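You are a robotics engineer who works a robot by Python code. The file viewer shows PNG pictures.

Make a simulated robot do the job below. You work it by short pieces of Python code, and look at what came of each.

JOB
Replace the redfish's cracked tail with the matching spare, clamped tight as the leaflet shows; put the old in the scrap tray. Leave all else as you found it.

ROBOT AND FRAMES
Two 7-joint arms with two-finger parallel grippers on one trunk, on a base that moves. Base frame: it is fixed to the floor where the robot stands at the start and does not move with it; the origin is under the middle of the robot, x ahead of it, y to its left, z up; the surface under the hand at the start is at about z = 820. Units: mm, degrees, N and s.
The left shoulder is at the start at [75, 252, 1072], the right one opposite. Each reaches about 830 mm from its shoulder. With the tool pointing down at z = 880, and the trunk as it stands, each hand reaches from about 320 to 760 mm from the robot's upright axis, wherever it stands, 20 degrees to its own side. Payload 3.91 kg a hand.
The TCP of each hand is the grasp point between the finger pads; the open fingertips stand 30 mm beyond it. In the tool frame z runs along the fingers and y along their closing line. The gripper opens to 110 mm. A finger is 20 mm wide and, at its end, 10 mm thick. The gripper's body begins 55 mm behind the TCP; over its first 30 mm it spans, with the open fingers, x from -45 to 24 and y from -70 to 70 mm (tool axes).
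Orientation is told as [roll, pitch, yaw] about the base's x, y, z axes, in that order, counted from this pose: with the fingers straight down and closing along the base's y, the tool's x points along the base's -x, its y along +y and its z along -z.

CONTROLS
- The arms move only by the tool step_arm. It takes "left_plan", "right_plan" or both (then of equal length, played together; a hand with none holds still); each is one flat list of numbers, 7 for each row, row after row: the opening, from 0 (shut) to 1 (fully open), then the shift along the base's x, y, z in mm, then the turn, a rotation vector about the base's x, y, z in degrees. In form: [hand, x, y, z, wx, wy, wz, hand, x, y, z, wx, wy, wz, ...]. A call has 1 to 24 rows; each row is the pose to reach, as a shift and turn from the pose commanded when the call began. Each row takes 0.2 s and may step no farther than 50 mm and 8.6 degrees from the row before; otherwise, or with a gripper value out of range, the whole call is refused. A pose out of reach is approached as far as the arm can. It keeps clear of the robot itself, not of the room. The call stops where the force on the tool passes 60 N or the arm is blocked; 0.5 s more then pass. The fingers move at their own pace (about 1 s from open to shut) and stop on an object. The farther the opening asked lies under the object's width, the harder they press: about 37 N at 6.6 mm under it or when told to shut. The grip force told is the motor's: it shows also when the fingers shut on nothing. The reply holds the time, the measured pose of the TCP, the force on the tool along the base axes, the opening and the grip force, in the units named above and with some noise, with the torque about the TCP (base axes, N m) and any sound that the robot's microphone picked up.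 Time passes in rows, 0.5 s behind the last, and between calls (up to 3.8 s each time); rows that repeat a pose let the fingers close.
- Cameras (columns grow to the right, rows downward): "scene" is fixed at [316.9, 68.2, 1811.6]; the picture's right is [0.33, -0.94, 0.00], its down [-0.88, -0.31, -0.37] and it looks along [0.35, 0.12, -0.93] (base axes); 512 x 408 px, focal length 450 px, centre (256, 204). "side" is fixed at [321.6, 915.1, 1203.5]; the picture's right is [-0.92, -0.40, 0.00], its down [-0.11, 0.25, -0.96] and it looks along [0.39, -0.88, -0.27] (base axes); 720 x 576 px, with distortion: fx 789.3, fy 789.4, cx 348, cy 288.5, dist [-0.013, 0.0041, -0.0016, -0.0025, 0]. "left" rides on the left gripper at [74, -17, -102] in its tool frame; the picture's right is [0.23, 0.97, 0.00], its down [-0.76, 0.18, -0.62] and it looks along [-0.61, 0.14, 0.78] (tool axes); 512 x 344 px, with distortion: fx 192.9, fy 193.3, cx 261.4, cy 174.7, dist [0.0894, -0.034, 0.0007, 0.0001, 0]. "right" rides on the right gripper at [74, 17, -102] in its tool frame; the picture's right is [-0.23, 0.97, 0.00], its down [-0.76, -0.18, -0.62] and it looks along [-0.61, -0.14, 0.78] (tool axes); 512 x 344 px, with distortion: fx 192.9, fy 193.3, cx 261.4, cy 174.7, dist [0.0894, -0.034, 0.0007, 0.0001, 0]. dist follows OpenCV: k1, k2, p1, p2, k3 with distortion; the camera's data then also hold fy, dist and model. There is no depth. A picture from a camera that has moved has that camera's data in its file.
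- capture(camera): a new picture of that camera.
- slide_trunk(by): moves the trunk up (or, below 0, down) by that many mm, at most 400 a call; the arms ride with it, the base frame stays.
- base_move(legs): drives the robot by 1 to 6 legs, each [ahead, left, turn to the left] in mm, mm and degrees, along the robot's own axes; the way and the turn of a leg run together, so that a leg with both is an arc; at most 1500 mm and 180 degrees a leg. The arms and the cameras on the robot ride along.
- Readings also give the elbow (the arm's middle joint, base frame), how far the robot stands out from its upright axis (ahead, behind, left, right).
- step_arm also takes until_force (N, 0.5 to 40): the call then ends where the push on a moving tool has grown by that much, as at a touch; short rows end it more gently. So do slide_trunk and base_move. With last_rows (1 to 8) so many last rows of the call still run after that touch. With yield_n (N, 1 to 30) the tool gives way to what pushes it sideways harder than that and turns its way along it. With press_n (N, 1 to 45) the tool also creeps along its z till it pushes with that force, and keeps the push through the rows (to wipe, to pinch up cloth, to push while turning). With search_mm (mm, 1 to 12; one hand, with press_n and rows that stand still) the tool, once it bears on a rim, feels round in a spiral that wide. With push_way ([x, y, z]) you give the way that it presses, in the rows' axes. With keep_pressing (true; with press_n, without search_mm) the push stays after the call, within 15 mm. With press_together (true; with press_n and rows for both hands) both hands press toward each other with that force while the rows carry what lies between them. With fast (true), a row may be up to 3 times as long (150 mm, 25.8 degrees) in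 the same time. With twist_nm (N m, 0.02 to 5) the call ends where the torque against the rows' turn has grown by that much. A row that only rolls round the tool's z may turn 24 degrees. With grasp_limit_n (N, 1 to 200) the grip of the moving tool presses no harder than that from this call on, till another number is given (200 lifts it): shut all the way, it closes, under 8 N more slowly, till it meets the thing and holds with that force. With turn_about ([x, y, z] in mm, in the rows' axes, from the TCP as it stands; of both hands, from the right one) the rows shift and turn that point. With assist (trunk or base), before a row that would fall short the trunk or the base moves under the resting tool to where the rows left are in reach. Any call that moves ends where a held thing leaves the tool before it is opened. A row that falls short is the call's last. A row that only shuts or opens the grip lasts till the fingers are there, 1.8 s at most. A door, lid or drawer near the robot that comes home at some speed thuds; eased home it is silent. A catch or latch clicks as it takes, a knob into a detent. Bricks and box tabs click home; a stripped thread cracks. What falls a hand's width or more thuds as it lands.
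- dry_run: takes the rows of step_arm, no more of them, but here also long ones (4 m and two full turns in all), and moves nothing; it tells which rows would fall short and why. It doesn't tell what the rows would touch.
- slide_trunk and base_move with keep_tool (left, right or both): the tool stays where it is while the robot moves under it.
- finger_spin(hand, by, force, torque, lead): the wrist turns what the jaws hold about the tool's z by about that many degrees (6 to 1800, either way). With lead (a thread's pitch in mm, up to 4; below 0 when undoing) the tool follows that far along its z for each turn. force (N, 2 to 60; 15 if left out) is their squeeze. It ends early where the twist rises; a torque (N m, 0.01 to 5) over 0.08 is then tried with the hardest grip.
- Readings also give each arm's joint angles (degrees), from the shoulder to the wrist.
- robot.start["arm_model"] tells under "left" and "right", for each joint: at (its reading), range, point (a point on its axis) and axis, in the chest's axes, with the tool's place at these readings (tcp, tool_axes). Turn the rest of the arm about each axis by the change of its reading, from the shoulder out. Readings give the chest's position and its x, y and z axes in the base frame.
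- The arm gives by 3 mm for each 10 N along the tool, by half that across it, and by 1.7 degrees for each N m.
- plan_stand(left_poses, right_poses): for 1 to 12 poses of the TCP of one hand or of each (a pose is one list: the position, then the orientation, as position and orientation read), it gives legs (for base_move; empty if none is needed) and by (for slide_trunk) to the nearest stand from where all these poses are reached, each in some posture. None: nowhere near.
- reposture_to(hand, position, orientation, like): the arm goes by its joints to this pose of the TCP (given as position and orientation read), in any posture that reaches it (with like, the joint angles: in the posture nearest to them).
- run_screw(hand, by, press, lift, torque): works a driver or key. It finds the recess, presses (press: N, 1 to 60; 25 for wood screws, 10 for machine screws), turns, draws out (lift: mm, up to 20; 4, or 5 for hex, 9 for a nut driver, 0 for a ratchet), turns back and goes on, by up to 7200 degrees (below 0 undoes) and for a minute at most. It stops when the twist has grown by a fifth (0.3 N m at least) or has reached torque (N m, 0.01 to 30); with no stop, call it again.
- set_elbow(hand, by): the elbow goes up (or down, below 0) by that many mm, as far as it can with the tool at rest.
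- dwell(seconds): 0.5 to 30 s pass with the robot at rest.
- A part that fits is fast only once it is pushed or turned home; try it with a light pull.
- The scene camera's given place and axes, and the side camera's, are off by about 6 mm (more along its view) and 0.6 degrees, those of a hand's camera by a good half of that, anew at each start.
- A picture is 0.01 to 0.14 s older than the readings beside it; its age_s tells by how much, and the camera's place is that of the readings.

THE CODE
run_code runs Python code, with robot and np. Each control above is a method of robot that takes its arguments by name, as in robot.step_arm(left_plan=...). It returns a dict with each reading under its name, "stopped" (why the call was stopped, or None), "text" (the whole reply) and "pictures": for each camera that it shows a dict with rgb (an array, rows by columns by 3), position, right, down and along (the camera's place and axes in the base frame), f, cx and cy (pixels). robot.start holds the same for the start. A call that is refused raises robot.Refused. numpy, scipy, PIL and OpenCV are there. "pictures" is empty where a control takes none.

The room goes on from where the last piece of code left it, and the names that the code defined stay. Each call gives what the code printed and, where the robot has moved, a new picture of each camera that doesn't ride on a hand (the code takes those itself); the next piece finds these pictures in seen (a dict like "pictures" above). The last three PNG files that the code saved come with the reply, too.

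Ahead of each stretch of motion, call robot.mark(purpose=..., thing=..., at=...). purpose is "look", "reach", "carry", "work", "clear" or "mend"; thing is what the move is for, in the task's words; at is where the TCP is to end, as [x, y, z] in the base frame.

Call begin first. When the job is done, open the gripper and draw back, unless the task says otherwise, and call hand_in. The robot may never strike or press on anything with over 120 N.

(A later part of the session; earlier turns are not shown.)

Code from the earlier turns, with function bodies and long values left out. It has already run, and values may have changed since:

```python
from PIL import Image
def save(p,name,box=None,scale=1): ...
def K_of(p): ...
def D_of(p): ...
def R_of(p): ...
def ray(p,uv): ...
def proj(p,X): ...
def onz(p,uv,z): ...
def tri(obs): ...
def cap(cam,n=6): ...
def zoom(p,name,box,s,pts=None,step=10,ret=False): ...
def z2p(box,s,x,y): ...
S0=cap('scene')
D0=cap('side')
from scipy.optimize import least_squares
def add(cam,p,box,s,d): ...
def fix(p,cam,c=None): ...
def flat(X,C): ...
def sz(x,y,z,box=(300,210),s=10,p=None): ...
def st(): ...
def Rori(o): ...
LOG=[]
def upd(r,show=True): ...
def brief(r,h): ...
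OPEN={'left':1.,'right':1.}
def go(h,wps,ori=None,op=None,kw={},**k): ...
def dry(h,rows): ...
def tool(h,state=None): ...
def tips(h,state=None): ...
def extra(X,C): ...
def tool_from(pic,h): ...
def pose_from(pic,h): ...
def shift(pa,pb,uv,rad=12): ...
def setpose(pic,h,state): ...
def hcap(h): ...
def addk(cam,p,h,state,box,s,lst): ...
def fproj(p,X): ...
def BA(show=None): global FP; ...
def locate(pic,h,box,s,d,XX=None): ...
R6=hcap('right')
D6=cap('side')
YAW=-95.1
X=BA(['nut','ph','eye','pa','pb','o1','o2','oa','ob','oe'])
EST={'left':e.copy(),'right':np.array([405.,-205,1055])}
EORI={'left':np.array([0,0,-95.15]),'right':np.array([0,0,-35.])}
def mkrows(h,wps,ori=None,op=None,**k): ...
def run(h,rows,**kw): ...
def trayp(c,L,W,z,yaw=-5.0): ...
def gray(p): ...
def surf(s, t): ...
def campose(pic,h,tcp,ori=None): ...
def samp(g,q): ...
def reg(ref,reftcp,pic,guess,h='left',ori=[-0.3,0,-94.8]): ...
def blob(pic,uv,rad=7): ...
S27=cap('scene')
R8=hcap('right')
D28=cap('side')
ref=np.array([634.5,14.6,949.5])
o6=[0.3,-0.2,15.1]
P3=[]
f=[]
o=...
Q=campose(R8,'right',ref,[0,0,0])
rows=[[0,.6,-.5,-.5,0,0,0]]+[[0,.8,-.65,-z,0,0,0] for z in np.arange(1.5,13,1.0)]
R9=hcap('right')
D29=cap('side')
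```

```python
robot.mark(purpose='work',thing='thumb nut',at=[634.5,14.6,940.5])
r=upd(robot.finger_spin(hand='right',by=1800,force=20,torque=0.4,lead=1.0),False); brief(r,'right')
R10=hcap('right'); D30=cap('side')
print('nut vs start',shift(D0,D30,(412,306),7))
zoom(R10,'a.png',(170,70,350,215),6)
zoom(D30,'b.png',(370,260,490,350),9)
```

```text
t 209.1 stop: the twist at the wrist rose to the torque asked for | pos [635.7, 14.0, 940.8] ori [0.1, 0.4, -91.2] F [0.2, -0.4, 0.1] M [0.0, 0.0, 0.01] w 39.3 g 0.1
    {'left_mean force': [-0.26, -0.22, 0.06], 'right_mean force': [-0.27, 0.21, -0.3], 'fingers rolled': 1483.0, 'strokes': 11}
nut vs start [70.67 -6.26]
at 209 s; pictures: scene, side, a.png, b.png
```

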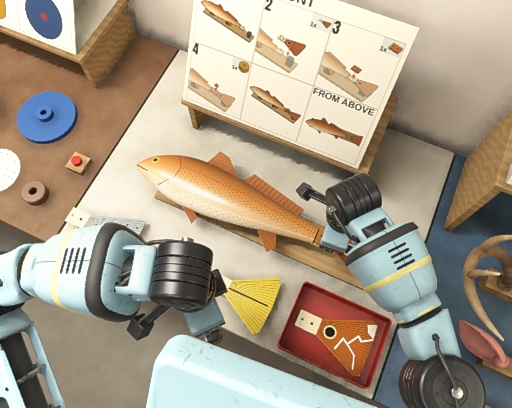

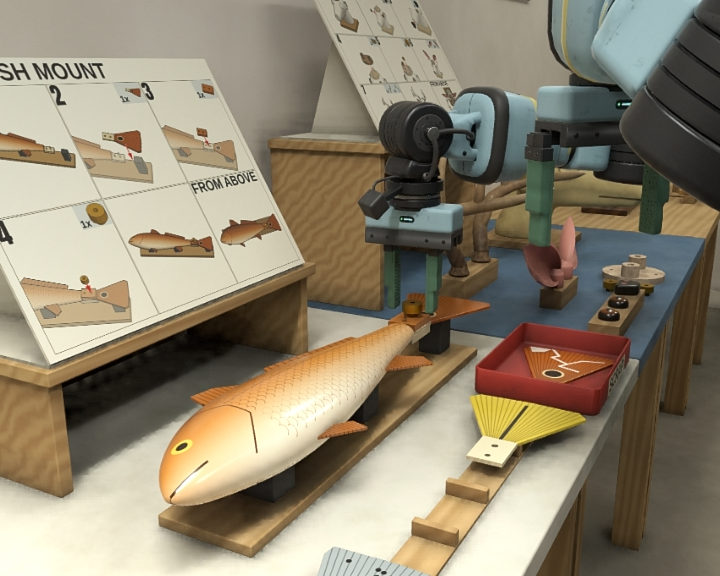

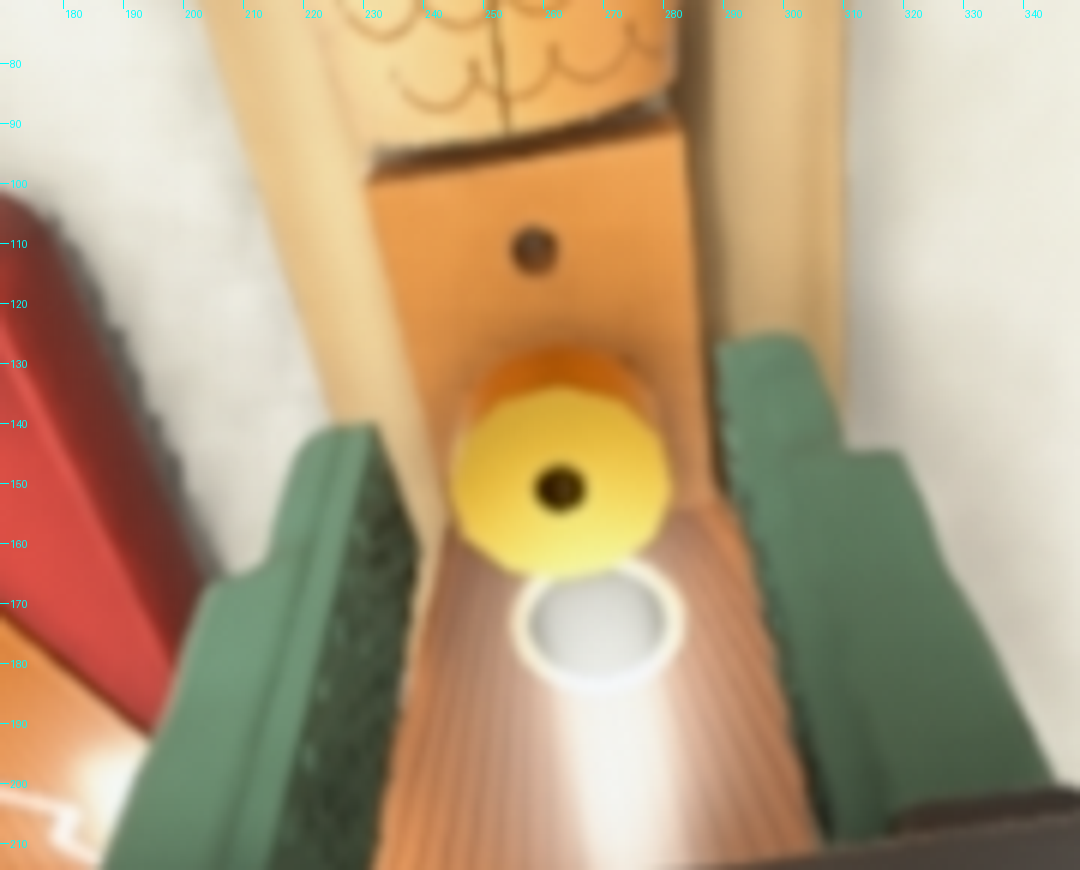

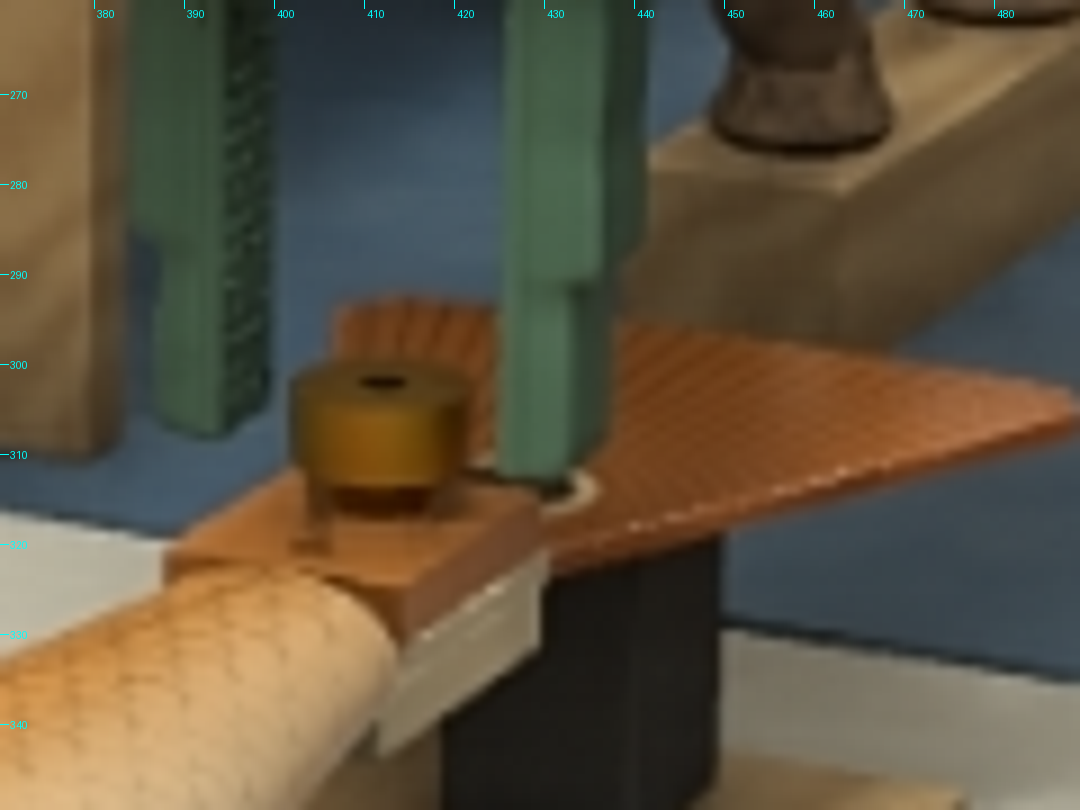

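```python
EST['right']=np.array([634.5,14.6,940.5]); EORI['right']=np.array(r['right_orientation'],float); OPEN['right']=39.3/110
robot.mark(purpose='clear',thing='thumb nut',at=[390,-190,1075])
rows=mkrows('right',[[634.5,14.6,972],[520,-72,1042],[390,-190,1075]],[0,0,-45],1.0,rotspan=(.3,1),opspan=(.2,.8),vmax=38); dry('right',rows)
r=run('right',rows)
S31=cap('scene'); D31=cap('side')
Image.fromarray(np.hstack([S0['rgb'],S31['rgb']])).resize((1536,612),Image.LANCZOS).save('a.png')
a=zoom(D0,'',(375,280,500,370),6,ret=True); b=zoom(D31,'',(375,280,500,370),6,ret=True)
a2=zoom(S0,'',(285,210,410,300),6,ret=True); b2=zoom(S31,'',(285,210,410,300),6,ret=True)
Image.fromarray(np.vstack([np.hstack([a,b]),np.hstack([a2,b2])])).save('b.png')
for n,u in dict(fisheye=(155,159),board=(363,288),yellow=(266,305),grey=(78,217),tray=(305,283),tray2=(388,321),antler=(468,274),ear=(462,325)).items(): print(n,shift(S0,S31,u,6))
print([l for t in LOG for l in t.split('\n') if 'sound' in l or 'heard' in l or 'thud' in l or 'crack' in l])
```

```text
every row is in reach
t 213.0 stop: None | pos [391.2, -190.0, 1074.0] ori [-0.2, -0.1, -45.0] F [0.4, -0.2, 0.3] M [-0.05, 0.02, 0.01] w 109.8 g 0.0
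    {"right joints allow a turn about the tool's z of": [240.0, -120.0]}
   EST [ 390. -190. 1075.] [  0.   0. -45.]
fisheye [-0.01 -0.  ]
board [-0.23 -0.04]
yellow [-0.05 -0.03]
grey [-0.01  0.01]
tray [0.02 0.01]
tray2 [0.04 0.05]
antler [-0.03 -0.1 ]
ear [0.15 0.09]
[]
at 213 s; pictures: scene, side, a.png, b.png
```

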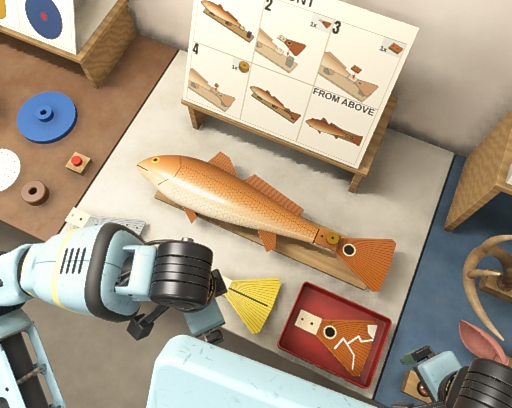

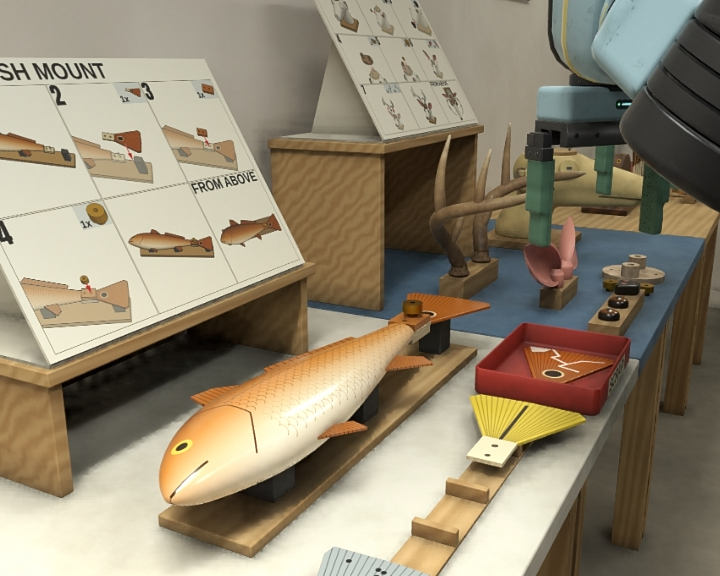

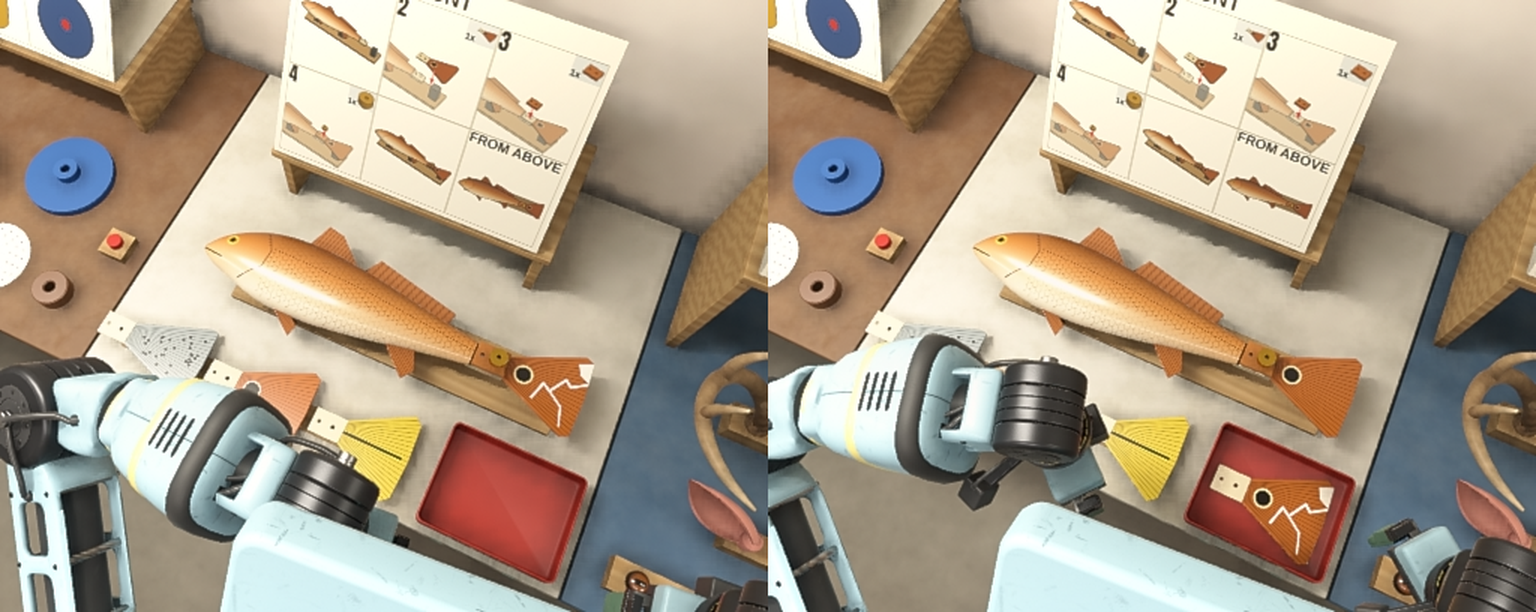

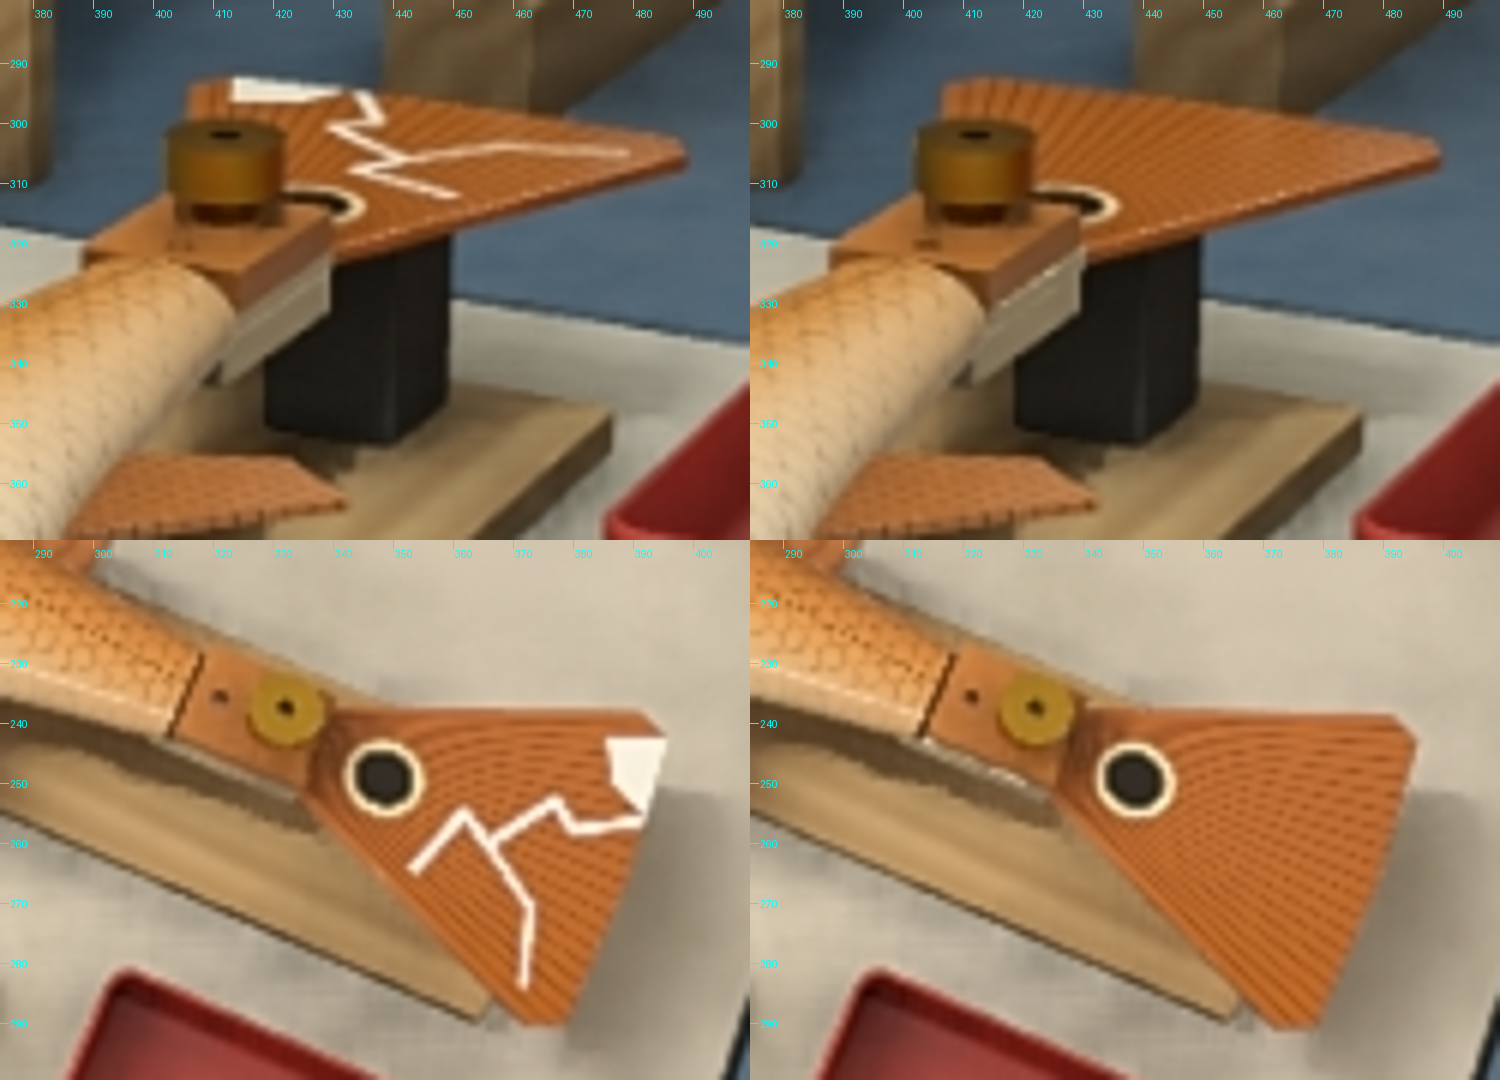

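Request:
hand_in()

```text
Handed in.
```

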